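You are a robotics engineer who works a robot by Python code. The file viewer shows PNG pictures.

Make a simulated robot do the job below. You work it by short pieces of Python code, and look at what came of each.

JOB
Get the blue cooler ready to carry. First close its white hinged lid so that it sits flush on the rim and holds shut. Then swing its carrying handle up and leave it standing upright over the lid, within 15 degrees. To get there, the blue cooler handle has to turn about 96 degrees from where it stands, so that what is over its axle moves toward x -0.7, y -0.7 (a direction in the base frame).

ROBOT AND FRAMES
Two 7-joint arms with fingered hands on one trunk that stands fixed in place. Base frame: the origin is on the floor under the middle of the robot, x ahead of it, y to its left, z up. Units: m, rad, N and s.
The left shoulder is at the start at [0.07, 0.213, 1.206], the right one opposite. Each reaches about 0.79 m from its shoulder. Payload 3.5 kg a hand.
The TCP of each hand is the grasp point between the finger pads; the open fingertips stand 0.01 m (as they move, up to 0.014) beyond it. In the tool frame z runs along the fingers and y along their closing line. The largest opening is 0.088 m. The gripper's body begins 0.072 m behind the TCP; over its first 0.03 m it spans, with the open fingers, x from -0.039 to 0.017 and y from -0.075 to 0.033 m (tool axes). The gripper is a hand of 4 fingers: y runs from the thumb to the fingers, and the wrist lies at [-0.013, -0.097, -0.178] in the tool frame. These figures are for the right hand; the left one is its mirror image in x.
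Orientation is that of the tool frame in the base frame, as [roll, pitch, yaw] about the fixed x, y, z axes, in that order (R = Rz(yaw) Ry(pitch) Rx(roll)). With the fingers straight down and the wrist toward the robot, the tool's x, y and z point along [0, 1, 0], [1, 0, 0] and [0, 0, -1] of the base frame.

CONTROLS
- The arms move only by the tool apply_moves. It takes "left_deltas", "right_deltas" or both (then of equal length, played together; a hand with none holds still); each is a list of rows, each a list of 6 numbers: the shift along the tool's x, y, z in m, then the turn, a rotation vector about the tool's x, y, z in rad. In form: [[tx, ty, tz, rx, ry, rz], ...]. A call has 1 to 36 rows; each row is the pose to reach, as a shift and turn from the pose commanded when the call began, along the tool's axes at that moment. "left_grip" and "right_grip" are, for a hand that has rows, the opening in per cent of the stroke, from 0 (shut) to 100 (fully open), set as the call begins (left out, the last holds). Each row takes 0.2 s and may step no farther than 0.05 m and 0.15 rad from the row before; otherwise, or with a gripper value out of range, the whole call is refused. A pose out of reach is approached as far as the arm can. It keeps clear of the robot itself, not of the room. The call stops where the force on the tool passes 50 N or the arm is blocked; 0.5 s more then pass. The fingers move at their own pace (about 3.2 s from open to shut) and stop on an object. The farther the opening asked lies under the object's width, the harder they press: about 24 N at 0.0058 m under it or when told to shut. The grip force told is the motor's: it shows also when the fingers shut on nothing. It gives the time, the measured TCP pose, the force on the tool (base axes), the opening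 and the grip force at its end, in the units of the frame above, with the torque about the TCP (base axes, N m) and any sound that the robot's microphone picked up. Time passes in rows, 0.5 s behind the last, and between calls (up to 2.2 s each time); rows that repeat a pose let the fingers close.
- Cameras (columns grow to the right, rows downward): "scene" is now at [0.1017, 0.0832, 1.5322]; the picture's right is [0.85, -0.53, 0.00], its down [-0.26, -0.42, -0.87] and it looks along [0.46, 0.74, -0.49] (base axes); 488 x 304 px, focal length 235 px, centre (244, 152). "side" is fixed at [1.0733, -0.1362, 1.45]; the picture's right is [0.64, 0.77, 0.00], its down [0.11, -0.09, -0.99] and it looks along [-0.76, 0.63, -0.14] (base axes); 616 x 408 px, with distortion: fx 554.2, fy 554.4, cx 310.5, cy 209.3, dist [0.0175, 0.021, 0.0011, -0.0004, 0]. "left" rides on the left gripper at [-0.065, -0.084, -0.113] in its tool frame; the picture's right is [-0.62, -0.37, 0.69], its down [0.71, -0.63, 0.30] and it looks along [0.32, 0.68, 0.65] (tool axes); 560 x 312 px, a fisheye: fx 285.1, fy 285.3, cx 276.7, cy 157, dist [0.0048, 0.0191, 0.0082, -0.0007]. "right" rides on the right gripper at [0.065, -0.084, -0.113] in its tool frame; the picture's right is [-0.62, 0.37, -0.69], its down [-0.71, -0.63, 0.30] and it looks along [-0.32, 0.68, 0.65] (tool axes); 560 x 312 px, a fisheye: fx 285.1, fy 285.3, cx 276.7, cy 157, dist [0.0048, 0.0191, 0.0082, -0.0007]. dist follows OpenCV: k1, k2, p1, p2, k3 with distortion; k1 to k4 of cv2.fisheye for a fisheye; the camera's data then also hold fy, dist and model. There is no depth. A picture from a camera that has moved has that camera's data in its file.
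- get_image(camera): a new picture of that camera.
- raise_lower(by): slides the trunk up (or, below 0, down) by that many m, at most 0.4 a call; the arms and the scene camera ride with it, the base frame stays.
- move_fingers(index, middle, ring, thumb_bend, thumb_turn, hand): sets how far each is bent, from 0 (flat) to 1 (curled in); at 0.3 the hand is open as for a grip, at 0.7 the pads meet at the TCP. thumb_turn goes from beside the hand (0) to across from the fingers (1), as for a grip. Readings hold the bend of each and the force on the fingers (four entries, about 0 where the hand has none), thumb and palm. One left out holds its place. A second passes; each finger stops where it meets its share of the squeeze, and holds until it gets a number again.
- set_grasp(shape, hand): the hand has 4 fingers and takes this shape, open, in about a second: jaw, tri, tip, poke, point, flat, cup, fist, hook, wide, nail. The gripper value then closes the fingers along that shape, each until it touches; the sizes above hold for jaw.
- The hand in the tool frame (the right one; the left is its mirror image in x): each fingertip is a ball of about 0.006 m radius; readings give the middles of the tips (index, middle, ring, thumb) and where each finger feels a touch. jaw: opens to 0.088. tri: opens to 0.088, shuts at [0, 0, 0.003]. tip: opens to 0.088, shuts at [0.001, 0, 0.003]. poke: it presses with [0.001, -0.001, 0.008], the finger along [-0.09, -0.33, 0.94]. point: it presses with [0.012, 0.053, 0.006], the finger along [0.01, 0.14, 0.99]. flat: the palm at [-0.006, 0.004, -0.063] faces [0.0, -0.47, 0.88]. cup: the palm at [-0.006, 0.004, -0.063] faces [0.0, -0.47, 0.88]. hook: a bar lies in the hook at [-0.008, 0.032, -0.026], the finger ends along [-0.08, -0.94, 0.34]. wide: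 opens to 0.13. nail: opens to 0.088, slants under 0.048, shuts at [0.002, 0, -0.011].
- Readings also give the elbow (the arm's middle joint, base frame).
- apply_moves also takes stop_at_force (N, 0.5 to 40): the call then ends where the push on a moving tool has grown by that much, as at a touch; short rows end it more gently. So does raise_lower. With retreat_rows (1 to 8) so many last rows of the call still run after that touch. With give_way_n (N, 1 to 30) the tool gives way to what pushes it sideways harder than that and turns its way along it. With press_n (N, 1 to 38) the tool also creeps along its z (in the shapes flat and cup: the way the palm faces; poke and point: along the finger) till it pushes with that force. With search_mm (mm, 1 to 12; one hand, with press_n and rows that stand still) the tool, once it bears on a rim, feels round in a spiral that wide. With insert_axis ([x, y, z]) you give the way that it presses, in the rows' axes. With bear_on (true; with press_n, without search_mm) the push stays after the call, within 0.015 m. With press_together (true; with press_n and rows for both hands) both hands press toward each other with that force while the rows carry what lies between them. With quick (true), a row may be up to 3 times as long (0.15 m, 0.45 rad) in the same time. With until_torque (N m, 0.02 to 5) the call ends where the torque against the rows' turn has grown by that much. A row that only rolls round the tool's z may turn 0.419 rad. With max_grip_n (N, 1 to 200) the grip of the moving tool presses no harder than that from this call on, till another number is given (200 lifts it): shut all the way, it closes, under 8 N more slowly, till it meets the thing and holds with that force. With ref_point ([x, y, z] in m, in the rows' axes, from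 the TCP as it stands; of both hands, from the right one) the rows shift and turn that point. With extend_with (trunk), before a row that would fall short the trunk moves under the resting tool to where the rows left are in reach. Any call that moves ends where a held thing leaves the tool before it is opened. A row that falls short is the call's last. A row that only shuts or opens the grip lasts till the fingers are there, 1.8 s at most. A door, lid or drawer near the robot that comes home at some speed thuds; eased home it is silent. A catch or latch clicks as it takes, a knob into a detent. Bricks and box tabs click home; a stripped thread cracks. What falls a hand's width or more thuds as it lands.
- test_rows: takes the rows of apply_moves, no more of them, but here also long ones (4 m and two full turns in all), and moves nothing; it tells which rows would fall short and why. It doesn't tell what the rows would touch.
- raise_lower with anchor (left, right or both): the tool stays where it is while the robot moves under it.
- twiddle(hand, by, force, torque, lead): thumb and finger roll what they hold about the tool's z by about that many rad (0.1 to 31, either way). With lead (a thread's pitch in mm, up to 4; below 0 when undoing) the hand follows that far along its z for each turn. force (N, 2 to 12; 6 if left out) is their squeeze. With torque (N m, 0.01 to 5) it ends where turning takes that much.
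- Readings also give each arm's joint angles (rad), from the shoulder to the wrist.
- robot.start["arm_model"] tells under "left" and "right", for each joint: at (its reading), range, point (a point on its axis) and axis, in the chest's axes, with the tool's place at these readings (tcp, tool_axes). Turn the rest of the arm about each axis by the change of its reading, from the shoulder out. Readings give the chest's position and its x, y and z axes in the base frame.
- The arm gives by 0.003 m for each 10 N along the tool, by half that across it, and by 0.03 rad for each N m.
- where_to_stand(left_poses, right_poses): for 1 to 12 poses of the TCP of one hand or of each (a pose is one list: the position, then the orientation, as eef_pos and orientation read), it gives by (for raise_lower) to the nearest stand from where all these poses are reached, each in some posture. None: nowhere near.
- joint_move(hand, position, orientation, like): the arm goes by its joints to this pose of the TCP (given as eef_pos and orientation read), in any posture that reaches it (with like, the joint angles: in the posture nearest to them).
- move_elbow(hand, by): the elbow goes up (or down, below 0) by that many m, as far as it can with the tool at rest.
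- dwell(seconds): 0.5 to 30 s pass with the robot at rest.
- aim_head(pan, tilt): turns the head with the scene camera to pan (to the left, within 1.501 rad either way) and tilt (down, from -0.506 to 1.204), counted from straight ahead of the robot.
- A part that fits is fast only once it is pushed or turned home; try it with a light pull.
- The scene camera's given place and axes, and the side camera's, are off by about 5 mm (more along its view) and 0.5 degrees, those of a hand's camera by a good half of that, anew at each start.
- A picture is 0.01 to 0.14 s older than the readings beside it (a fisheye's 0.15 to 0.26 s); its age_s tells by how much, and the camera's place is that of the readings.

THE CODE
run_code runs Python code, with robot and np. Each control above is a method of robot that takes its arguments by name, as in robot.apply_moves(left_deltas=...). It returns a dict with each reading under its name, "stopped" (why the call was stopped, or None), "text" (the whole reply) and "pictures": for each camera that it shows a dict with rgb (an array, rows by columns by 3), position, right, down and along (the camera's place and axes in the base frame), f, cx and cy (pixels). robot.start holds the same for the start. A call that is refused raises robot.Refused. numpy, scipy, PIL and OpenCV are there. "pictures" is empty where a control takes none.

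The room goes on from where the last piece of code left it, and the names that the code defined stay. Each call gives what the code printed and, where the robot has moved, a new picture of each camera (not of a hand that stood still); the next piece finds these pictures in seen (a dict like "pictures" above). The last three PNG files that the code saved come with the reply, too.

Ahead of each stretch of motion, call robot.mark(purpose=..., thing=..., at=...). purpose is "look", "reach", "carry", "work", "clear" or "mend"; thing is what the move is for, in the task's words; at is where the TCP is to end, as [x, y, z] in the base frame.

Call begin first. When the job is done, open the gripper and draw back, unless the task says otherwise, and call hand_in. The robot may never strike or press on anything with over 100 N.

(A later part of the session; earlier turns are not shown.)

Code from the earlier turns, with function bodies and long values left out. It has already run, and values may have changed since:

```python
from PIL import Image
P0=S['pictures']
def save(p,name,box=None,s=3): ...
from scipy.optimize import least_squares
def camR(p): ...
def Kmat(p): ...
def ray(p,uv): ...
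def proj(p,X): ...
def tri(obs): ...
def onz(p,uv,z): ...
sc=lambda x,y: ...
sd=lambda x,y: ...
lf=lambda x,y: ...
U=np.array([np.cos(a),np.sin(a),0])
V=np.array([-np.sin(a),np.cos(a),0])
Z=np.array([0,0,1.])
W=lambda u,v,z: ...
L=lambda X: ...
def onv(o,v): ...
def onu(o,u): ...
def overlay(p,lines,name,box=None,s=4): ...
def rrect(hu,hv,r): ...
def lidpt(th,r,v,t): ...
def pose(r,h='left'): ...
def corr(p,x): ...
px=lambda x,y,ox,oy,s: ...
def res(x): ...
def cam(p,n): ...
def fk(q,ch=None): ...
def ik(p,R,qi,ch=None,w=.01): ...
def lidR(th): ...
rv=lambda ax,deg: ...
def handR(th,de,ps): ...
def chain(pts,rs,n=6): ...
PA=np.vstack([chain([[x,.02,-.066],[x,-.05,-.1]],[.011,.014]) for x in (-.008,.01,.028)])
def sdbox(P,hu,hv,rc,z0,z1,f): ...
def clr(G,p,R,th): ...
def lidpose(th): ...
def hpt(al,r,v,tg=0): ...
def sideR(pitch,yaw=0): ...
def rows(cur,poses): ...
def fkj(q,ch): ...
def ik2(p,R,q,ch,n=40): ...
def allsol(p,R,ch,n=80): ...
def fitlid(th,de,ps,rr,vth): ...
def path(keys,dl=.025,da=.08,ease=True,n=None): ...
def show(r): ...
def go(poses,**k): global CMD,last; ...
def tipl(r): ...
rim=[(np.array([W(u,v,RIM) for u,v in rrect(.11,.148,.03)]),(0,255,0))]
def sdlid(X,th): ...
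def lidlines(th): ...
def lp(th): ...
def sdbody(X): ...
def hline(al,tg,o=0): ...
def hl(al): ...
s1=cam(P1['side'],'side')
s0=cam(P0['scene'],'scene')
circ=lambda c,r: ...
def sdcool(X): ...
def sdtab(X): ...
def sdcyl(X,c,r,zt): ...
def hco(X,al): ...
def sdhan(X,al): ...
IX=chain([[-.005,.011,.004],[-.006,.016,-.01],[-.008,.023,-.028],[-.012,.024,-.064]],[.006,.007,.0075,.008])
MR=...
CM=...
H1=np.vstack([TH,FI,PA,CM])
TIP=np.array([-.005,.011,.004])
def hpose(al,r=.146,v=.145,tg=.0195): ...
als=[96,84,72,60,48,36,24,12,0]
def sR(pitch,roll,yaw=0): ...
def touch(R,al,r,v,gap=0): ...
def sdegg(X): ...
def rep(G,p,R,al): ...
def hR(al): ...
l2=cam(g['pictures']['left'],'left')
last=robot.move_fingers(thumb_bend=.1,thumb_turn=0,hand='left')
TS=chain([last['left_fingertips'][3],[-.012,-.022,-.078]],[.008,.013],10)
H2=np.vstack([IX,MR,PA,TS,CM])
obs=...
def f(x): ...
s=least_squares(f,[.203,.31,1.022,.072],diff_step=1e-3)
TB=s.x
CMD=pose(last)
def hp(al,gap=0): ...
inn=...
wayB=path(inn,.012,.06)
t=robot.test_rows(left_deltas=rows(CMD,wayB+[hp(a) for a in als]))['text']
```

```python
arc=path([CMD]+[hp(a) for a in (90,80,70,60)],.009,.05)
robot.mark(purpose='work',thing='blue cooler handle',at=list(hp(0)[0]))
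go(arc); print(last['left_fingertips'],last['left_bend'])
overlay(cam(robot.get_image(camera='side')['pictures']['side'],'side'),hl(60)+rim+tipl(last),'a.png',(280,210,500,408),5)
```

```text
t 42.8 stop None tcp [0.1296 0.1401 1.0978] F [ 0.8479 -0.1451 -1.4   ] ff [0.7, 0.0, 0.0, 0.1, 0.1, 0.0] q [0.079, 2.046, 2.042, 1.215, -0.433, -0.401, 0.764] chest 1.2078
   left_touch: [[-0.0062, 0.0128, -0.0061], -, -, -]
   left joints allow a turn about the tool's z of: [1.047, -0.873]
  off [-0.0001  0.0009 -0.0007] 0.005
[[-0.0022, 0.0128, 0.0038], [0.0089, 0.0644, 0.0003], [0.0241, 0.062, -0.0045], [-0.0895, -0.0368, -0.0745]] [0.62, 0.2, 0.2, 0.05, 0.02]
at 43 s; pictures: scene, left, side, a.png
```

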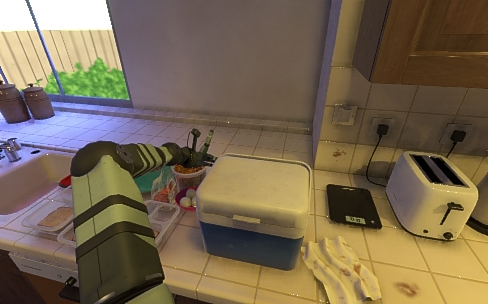

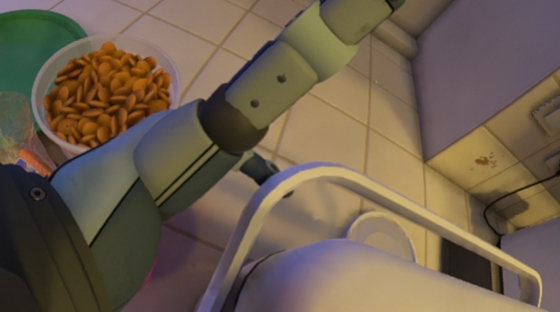

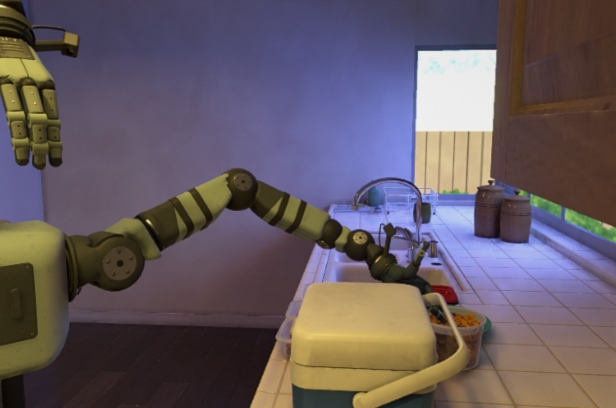

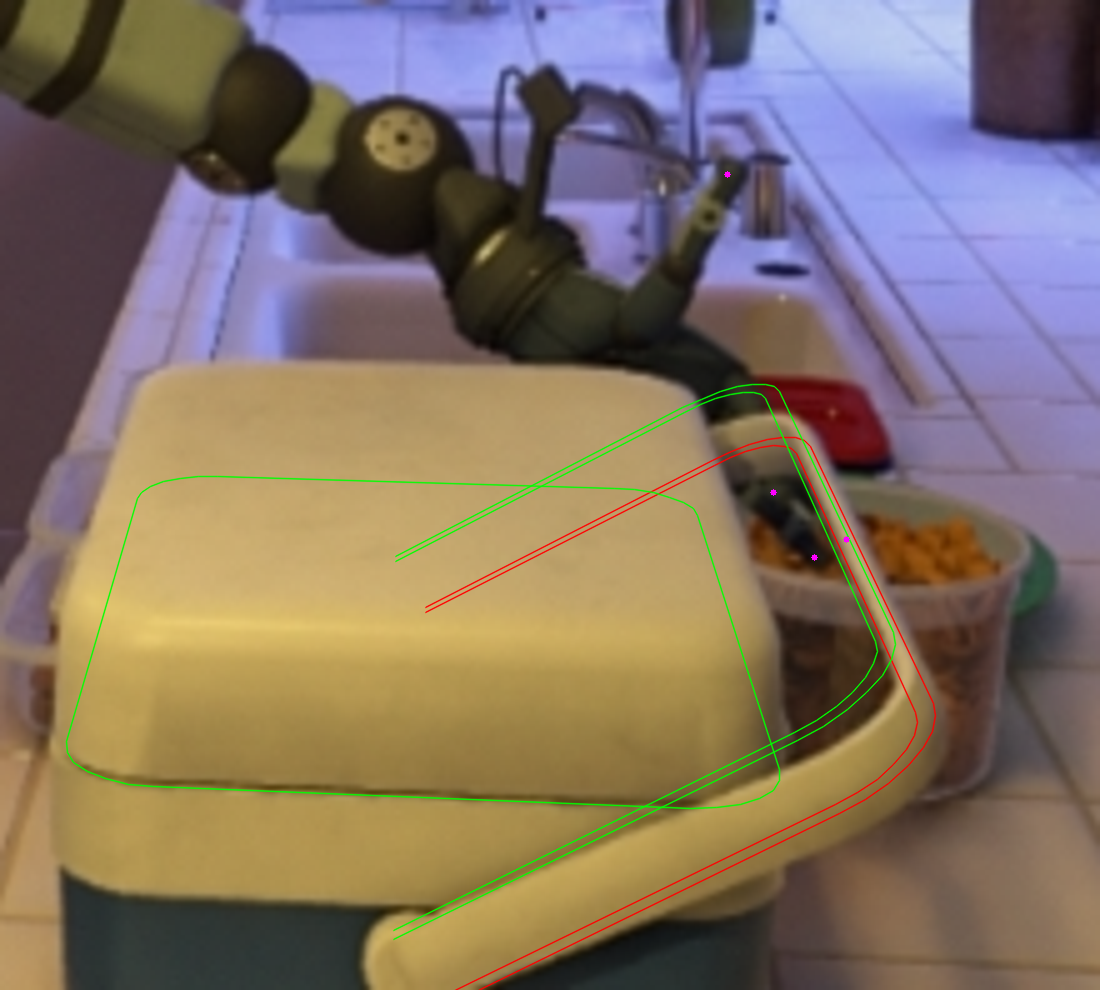

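```python
p,R=pose(last)
print('touch',hco(p+R@[-0.0062,0.0128,-0.0061],64),'tip',hco(p+R@last['left_fingertips'][0],64))
SW=.022
overlay(cam(seen['side'],'side'),hl(64)+tipl(last),'a.png',(340,270,500,408),7)
overlay(cam(seen['left'],'left'),hl(64)+tipl(last),'b.png',(180,110,560,312),3)
```

```text
touch [[0.1527 0.1503 0.0108]] tip [[0.1505 0.1424 0.0177]]
at 43 s; pictures: a.png, b.png
```

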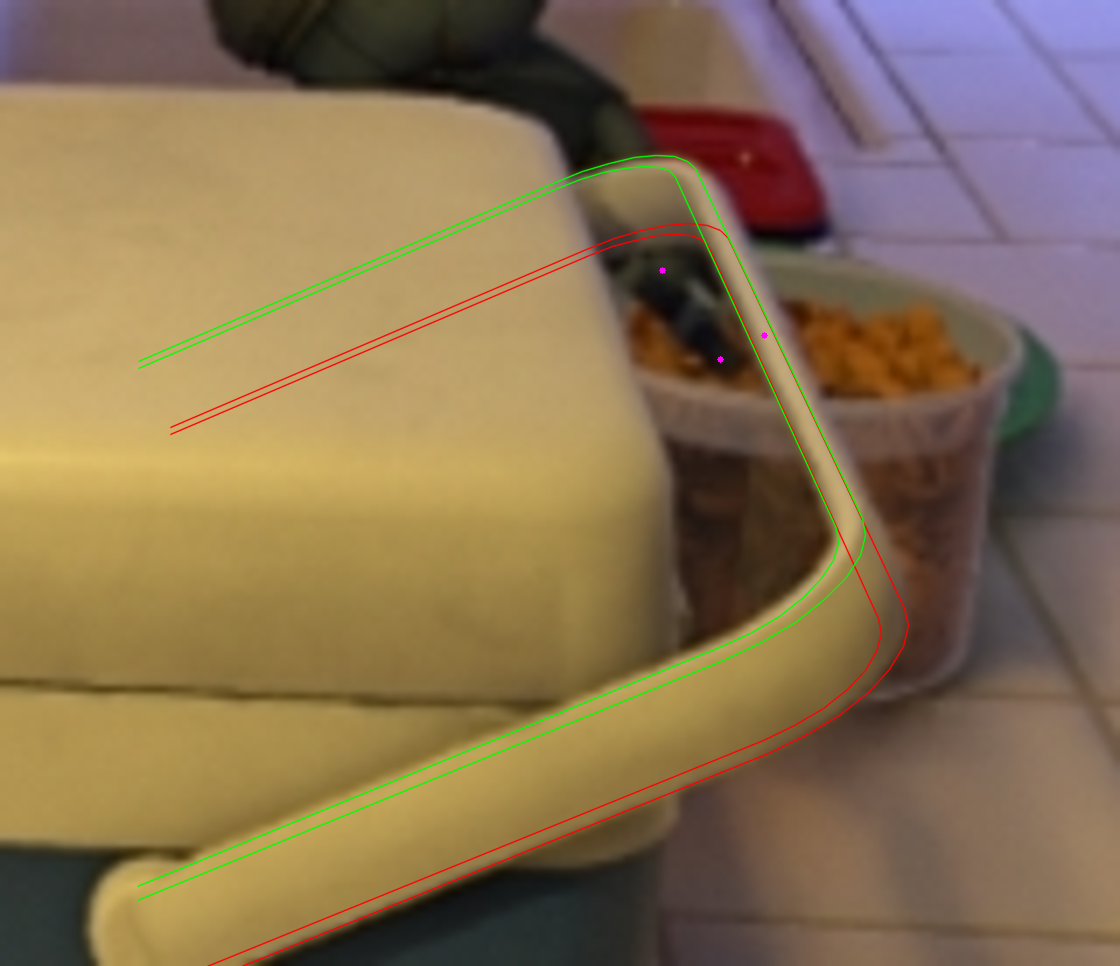

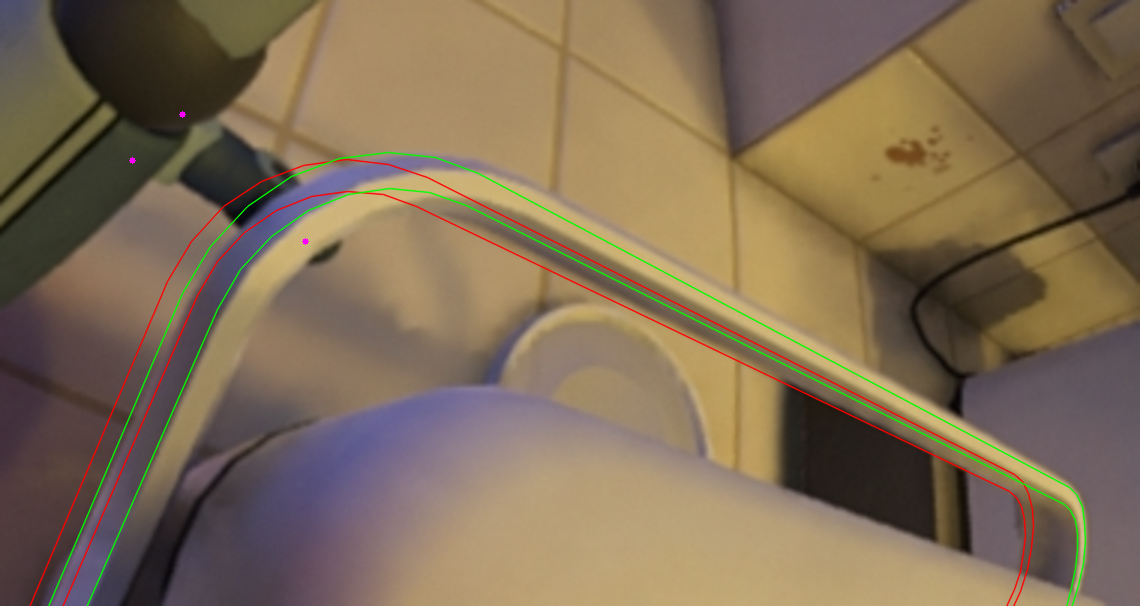

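```python
def hp(al,gap=0): return touch(hR(al),al,.152,np.interp(al,[0,25,36,60],[.134,.134,.137,.138]),gap)[0]
A2=(50,40,30,20,10,-2)
arc=path([CMD]+[hp(a) for a in A2],.009,.05)
print(np.min([rep(H2,p,R,96) for p,R in arc],axis=0))
t=robot.test_rows(left_deltas=rows(CMD,arc))['text']; print(len(arc),t)
if t.startswith('every'):
    robot.mark(purpose='work',thing='blue cooler handle',at=list(arc[-1][0]))
    go(arc); print(last['left_fingertips'])
    overlay(cam(robot.get_image(camera='side')['pictures']['side'],'side'),hl(0)+rim+tipl(last),'a.png',(260,190,500,408),5)
```

```text
[0.004 0.023 0.065 0.102 0.138]
20 every row is in reach
left fingertips at the last pose, as now bent (base frame): [[0.332, 0.64, 1.191], [0.34, 0.688, 1.175], [0.333, 0.686, 1.162], [0.26, 0.62, 1.296]]
t 47.9 stop None tcp [0.0025 0.1331 1.1901] F [ 0.352  -0.3551 -0.5   ] ff [0.1, 0.0, 0.0, 0.0, 0.0, 0.1] q [0.438, 2.435, 1.574, 1.918, -0.85, 0.016, 0.471] chest 1.2076
   left joints allow a turn about the tool's z of: [1.571, -4.189]
  off [ 0.0006  0.0003 -0.0025] 0.002
[[-0.009, 0.0152, 0.003], [0.0089, 0.0644, 0.0003], [0.0241, 0.062, -0.0045], [-0.0895, -0.0368, -0.0745]]
at 48 s; pictures: scene, left, side, a.png
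```

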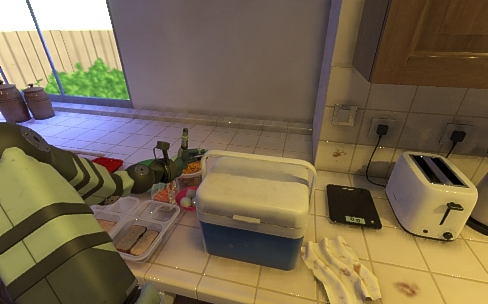

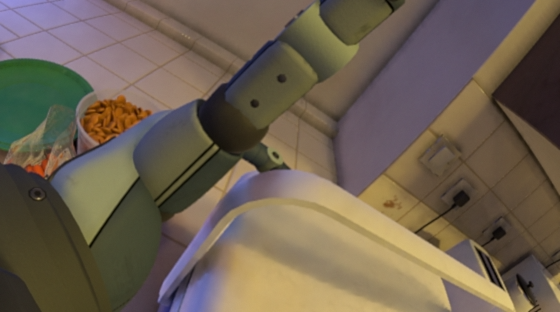

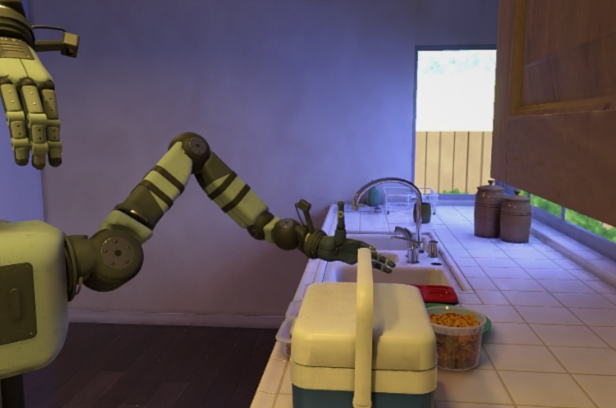

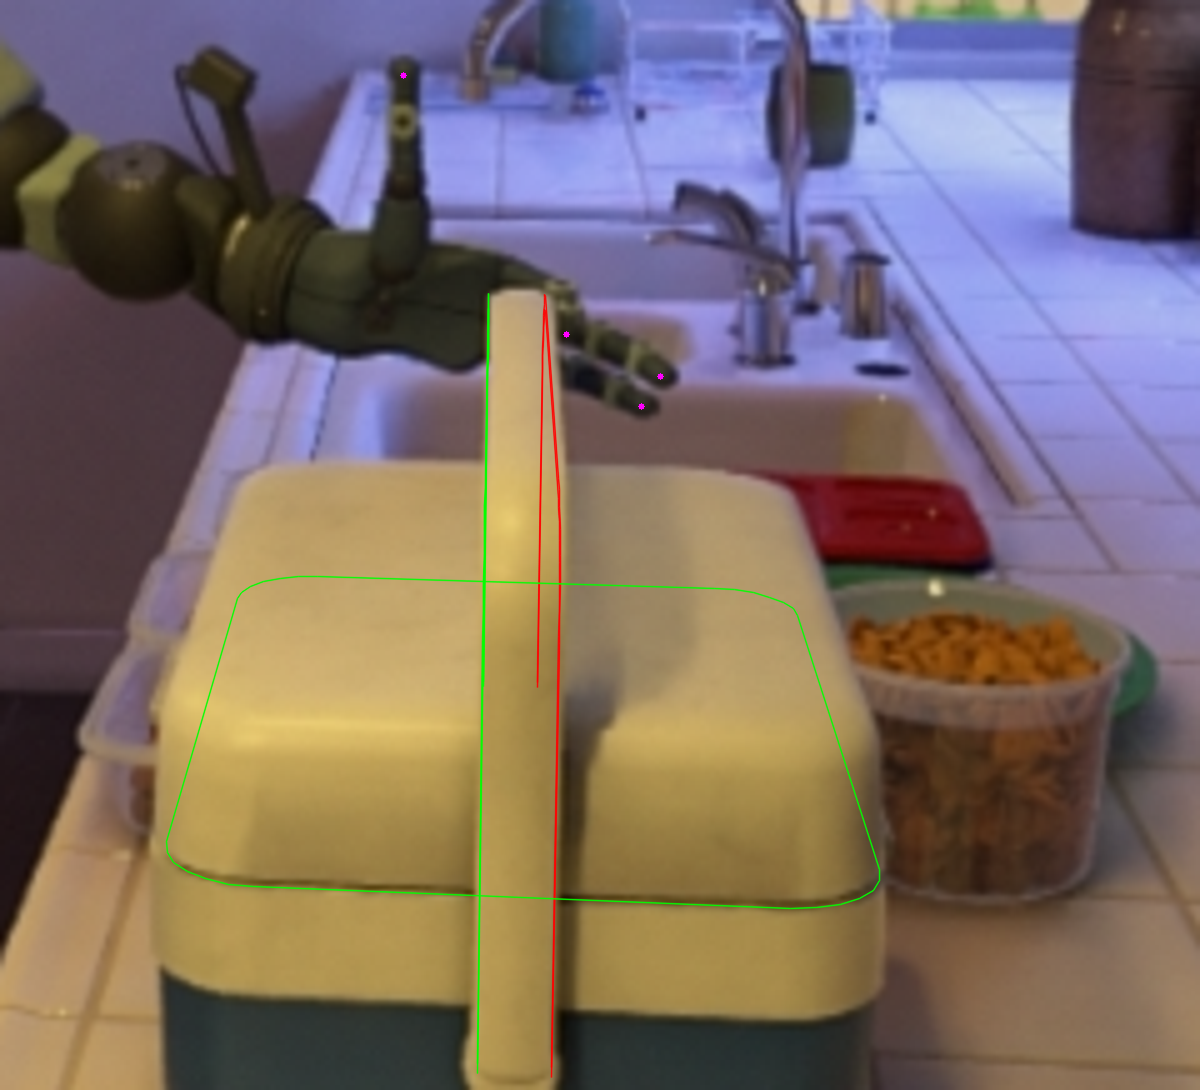

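```python
p0,R0=CMD
keys=[CMD,(p0+.006*U+.012*V,R0),(p0+.006*U+.06*V+.008*Z,R0),(p0-.01*U+.115*V+.035*Z,R0),(p0-.05*U+.16*V+.075*Z,R0)]
way=path(keys,.018,.05)
print([min(rep(H1,p,R,0).min(),rep(H2,p,R,0).min()) for p,R in way])
t=robot.test_rows(left_deltas=rows(CMD,way))['text']; print(len(way),t)
if t.startswith('every'):
    robot.mark(purpose='clear',thing='blue cooler handle',at=list(way[-1][0]))
    go(way,left_grip=100); print(last['left_bend'],last['left_width'])
    overlay(cam(robot.get_image(camera='side')['pictures']['side'],'side'),hl(0)+rim,'a.png',(260,190,500,408),5)
    g=robot.get_image(camera='scene')['pictures']['scene']
    Image.fromarray(np.vstack([P0['scene']['rgb'][130:304,90:400],g['rgb'][130:304,90:400]])).resize((1240,1392),Image.BICUBIC).save('b.png')
```

```text
[np.float64(0.0), np.float64(0.005), np.float64(0.012), np.float64(0.019), np.float64(0.032), np.float64(0.052), np.float64(0.072), np.float64(0.091), np.float64(0.109), np.float64(0.125), np.float64(0.139), np.float64(0.149)]
12 every row is in reach
left fingertips at the last pose, as now bent (base frame): [[0.184, 0.718, 1.273], [0.191, 0.765, 1.251], [0.184, 0.763, 1.237], [0.111, 0.697, 1.371]]
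t 50.9 stop None tcp [-0.0468  0.2929  1.2654] F [ 0.9171 -0.499  -0.8   ] ff [0.1, 0.0, 0.1, 0.1, 0.1, 0.0] q [0.709, 2.513, 1.311, 1.408, -1.007, -0.508, 0.785] chest 1.2065
   left joints allow a turn about the tool's z of: [1.222, -1.745]
  off [ 0.0013  0.0001 -0.0022] 0.002
[0.3, 0.3, 0.3, 0.34, 0.97] 0.0832
at 51 s; pictures: scene, left, side, a.png, b.png
```

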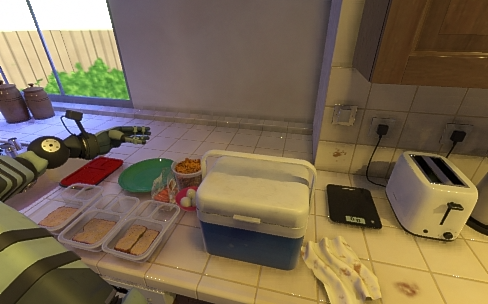

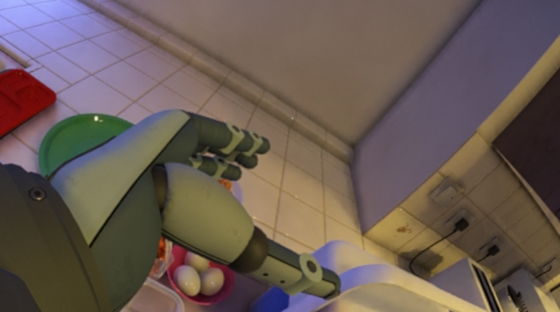

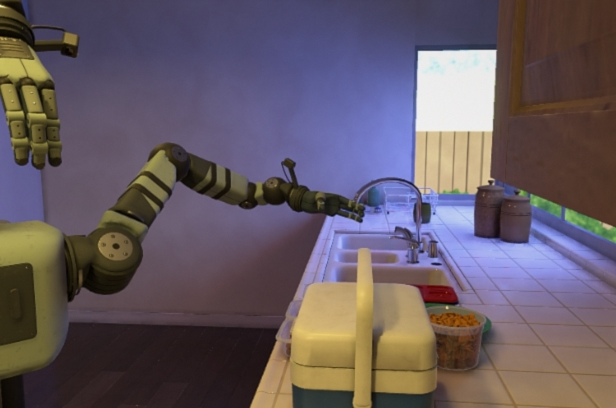

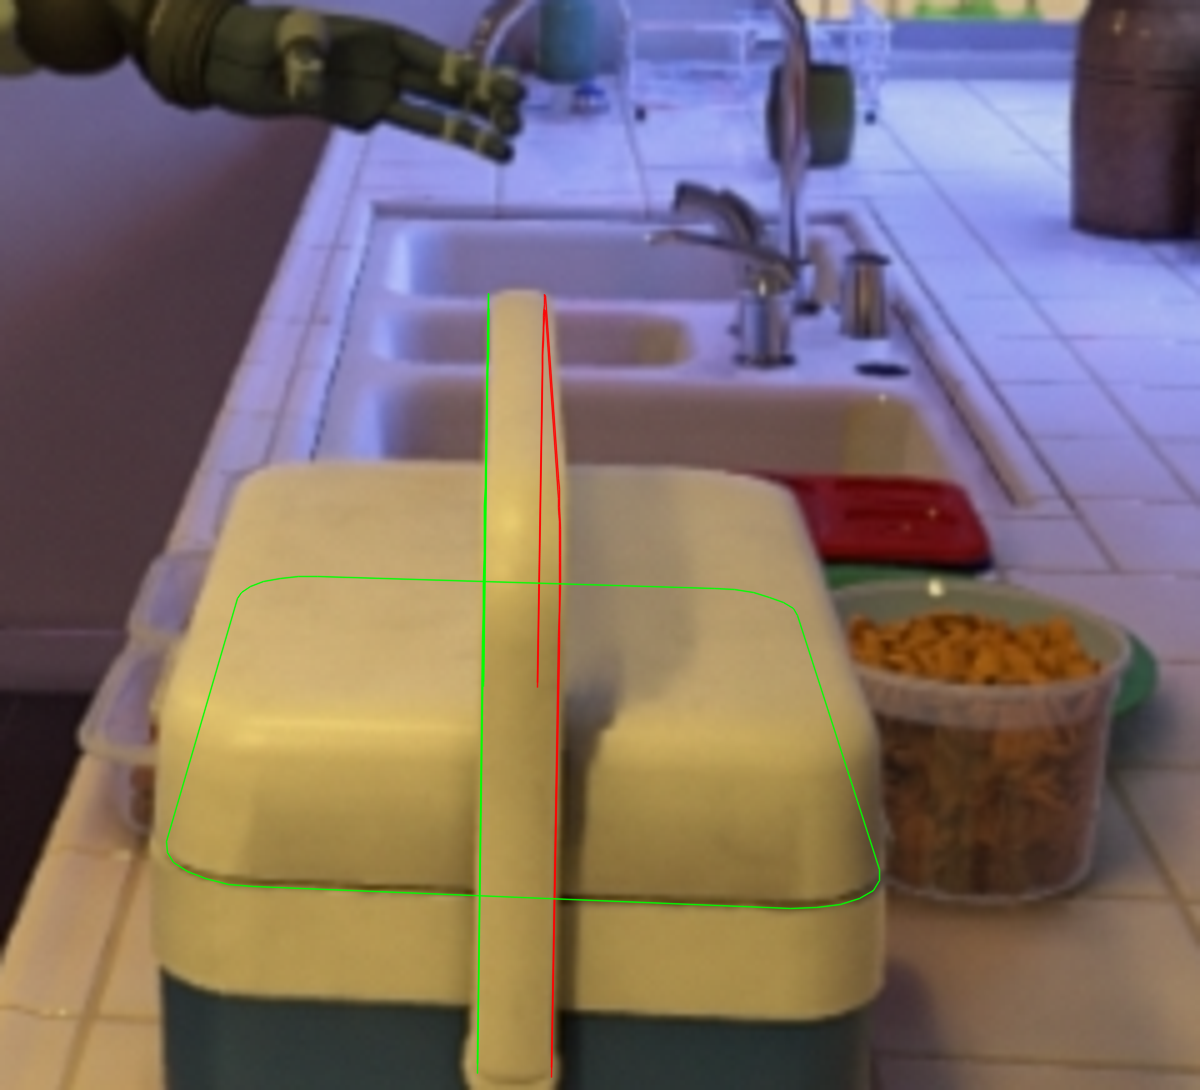

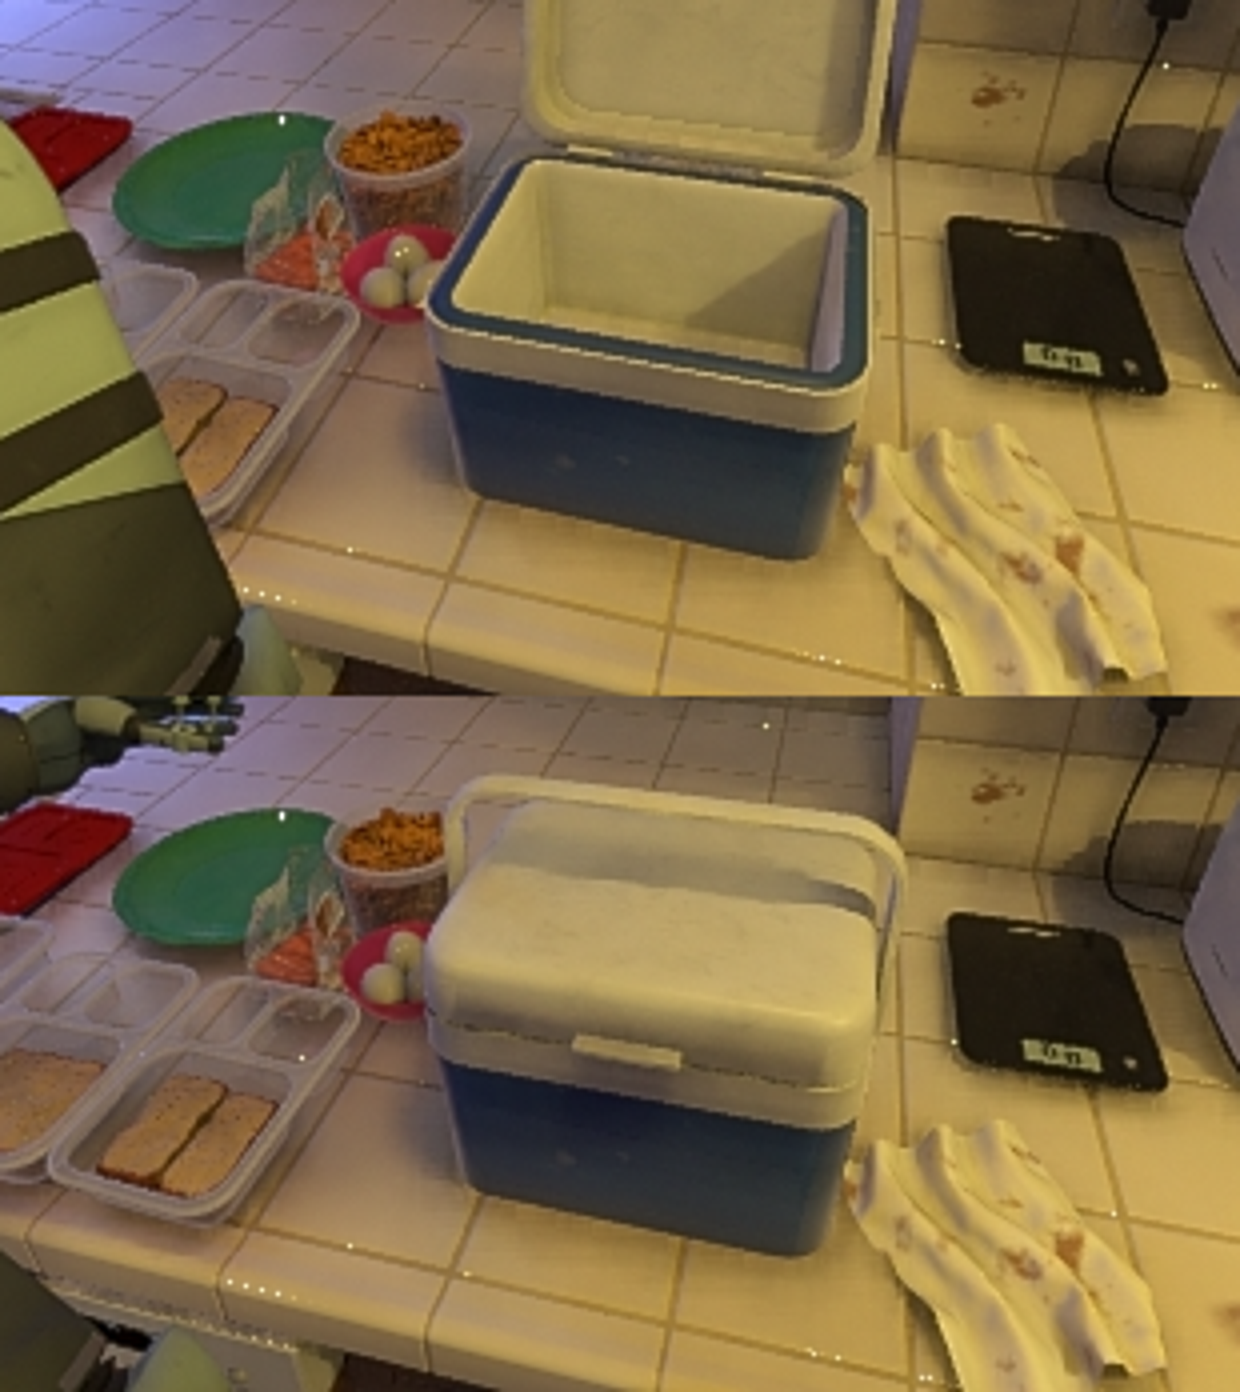

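Request:
hand_in()

```text
Handed in.
```

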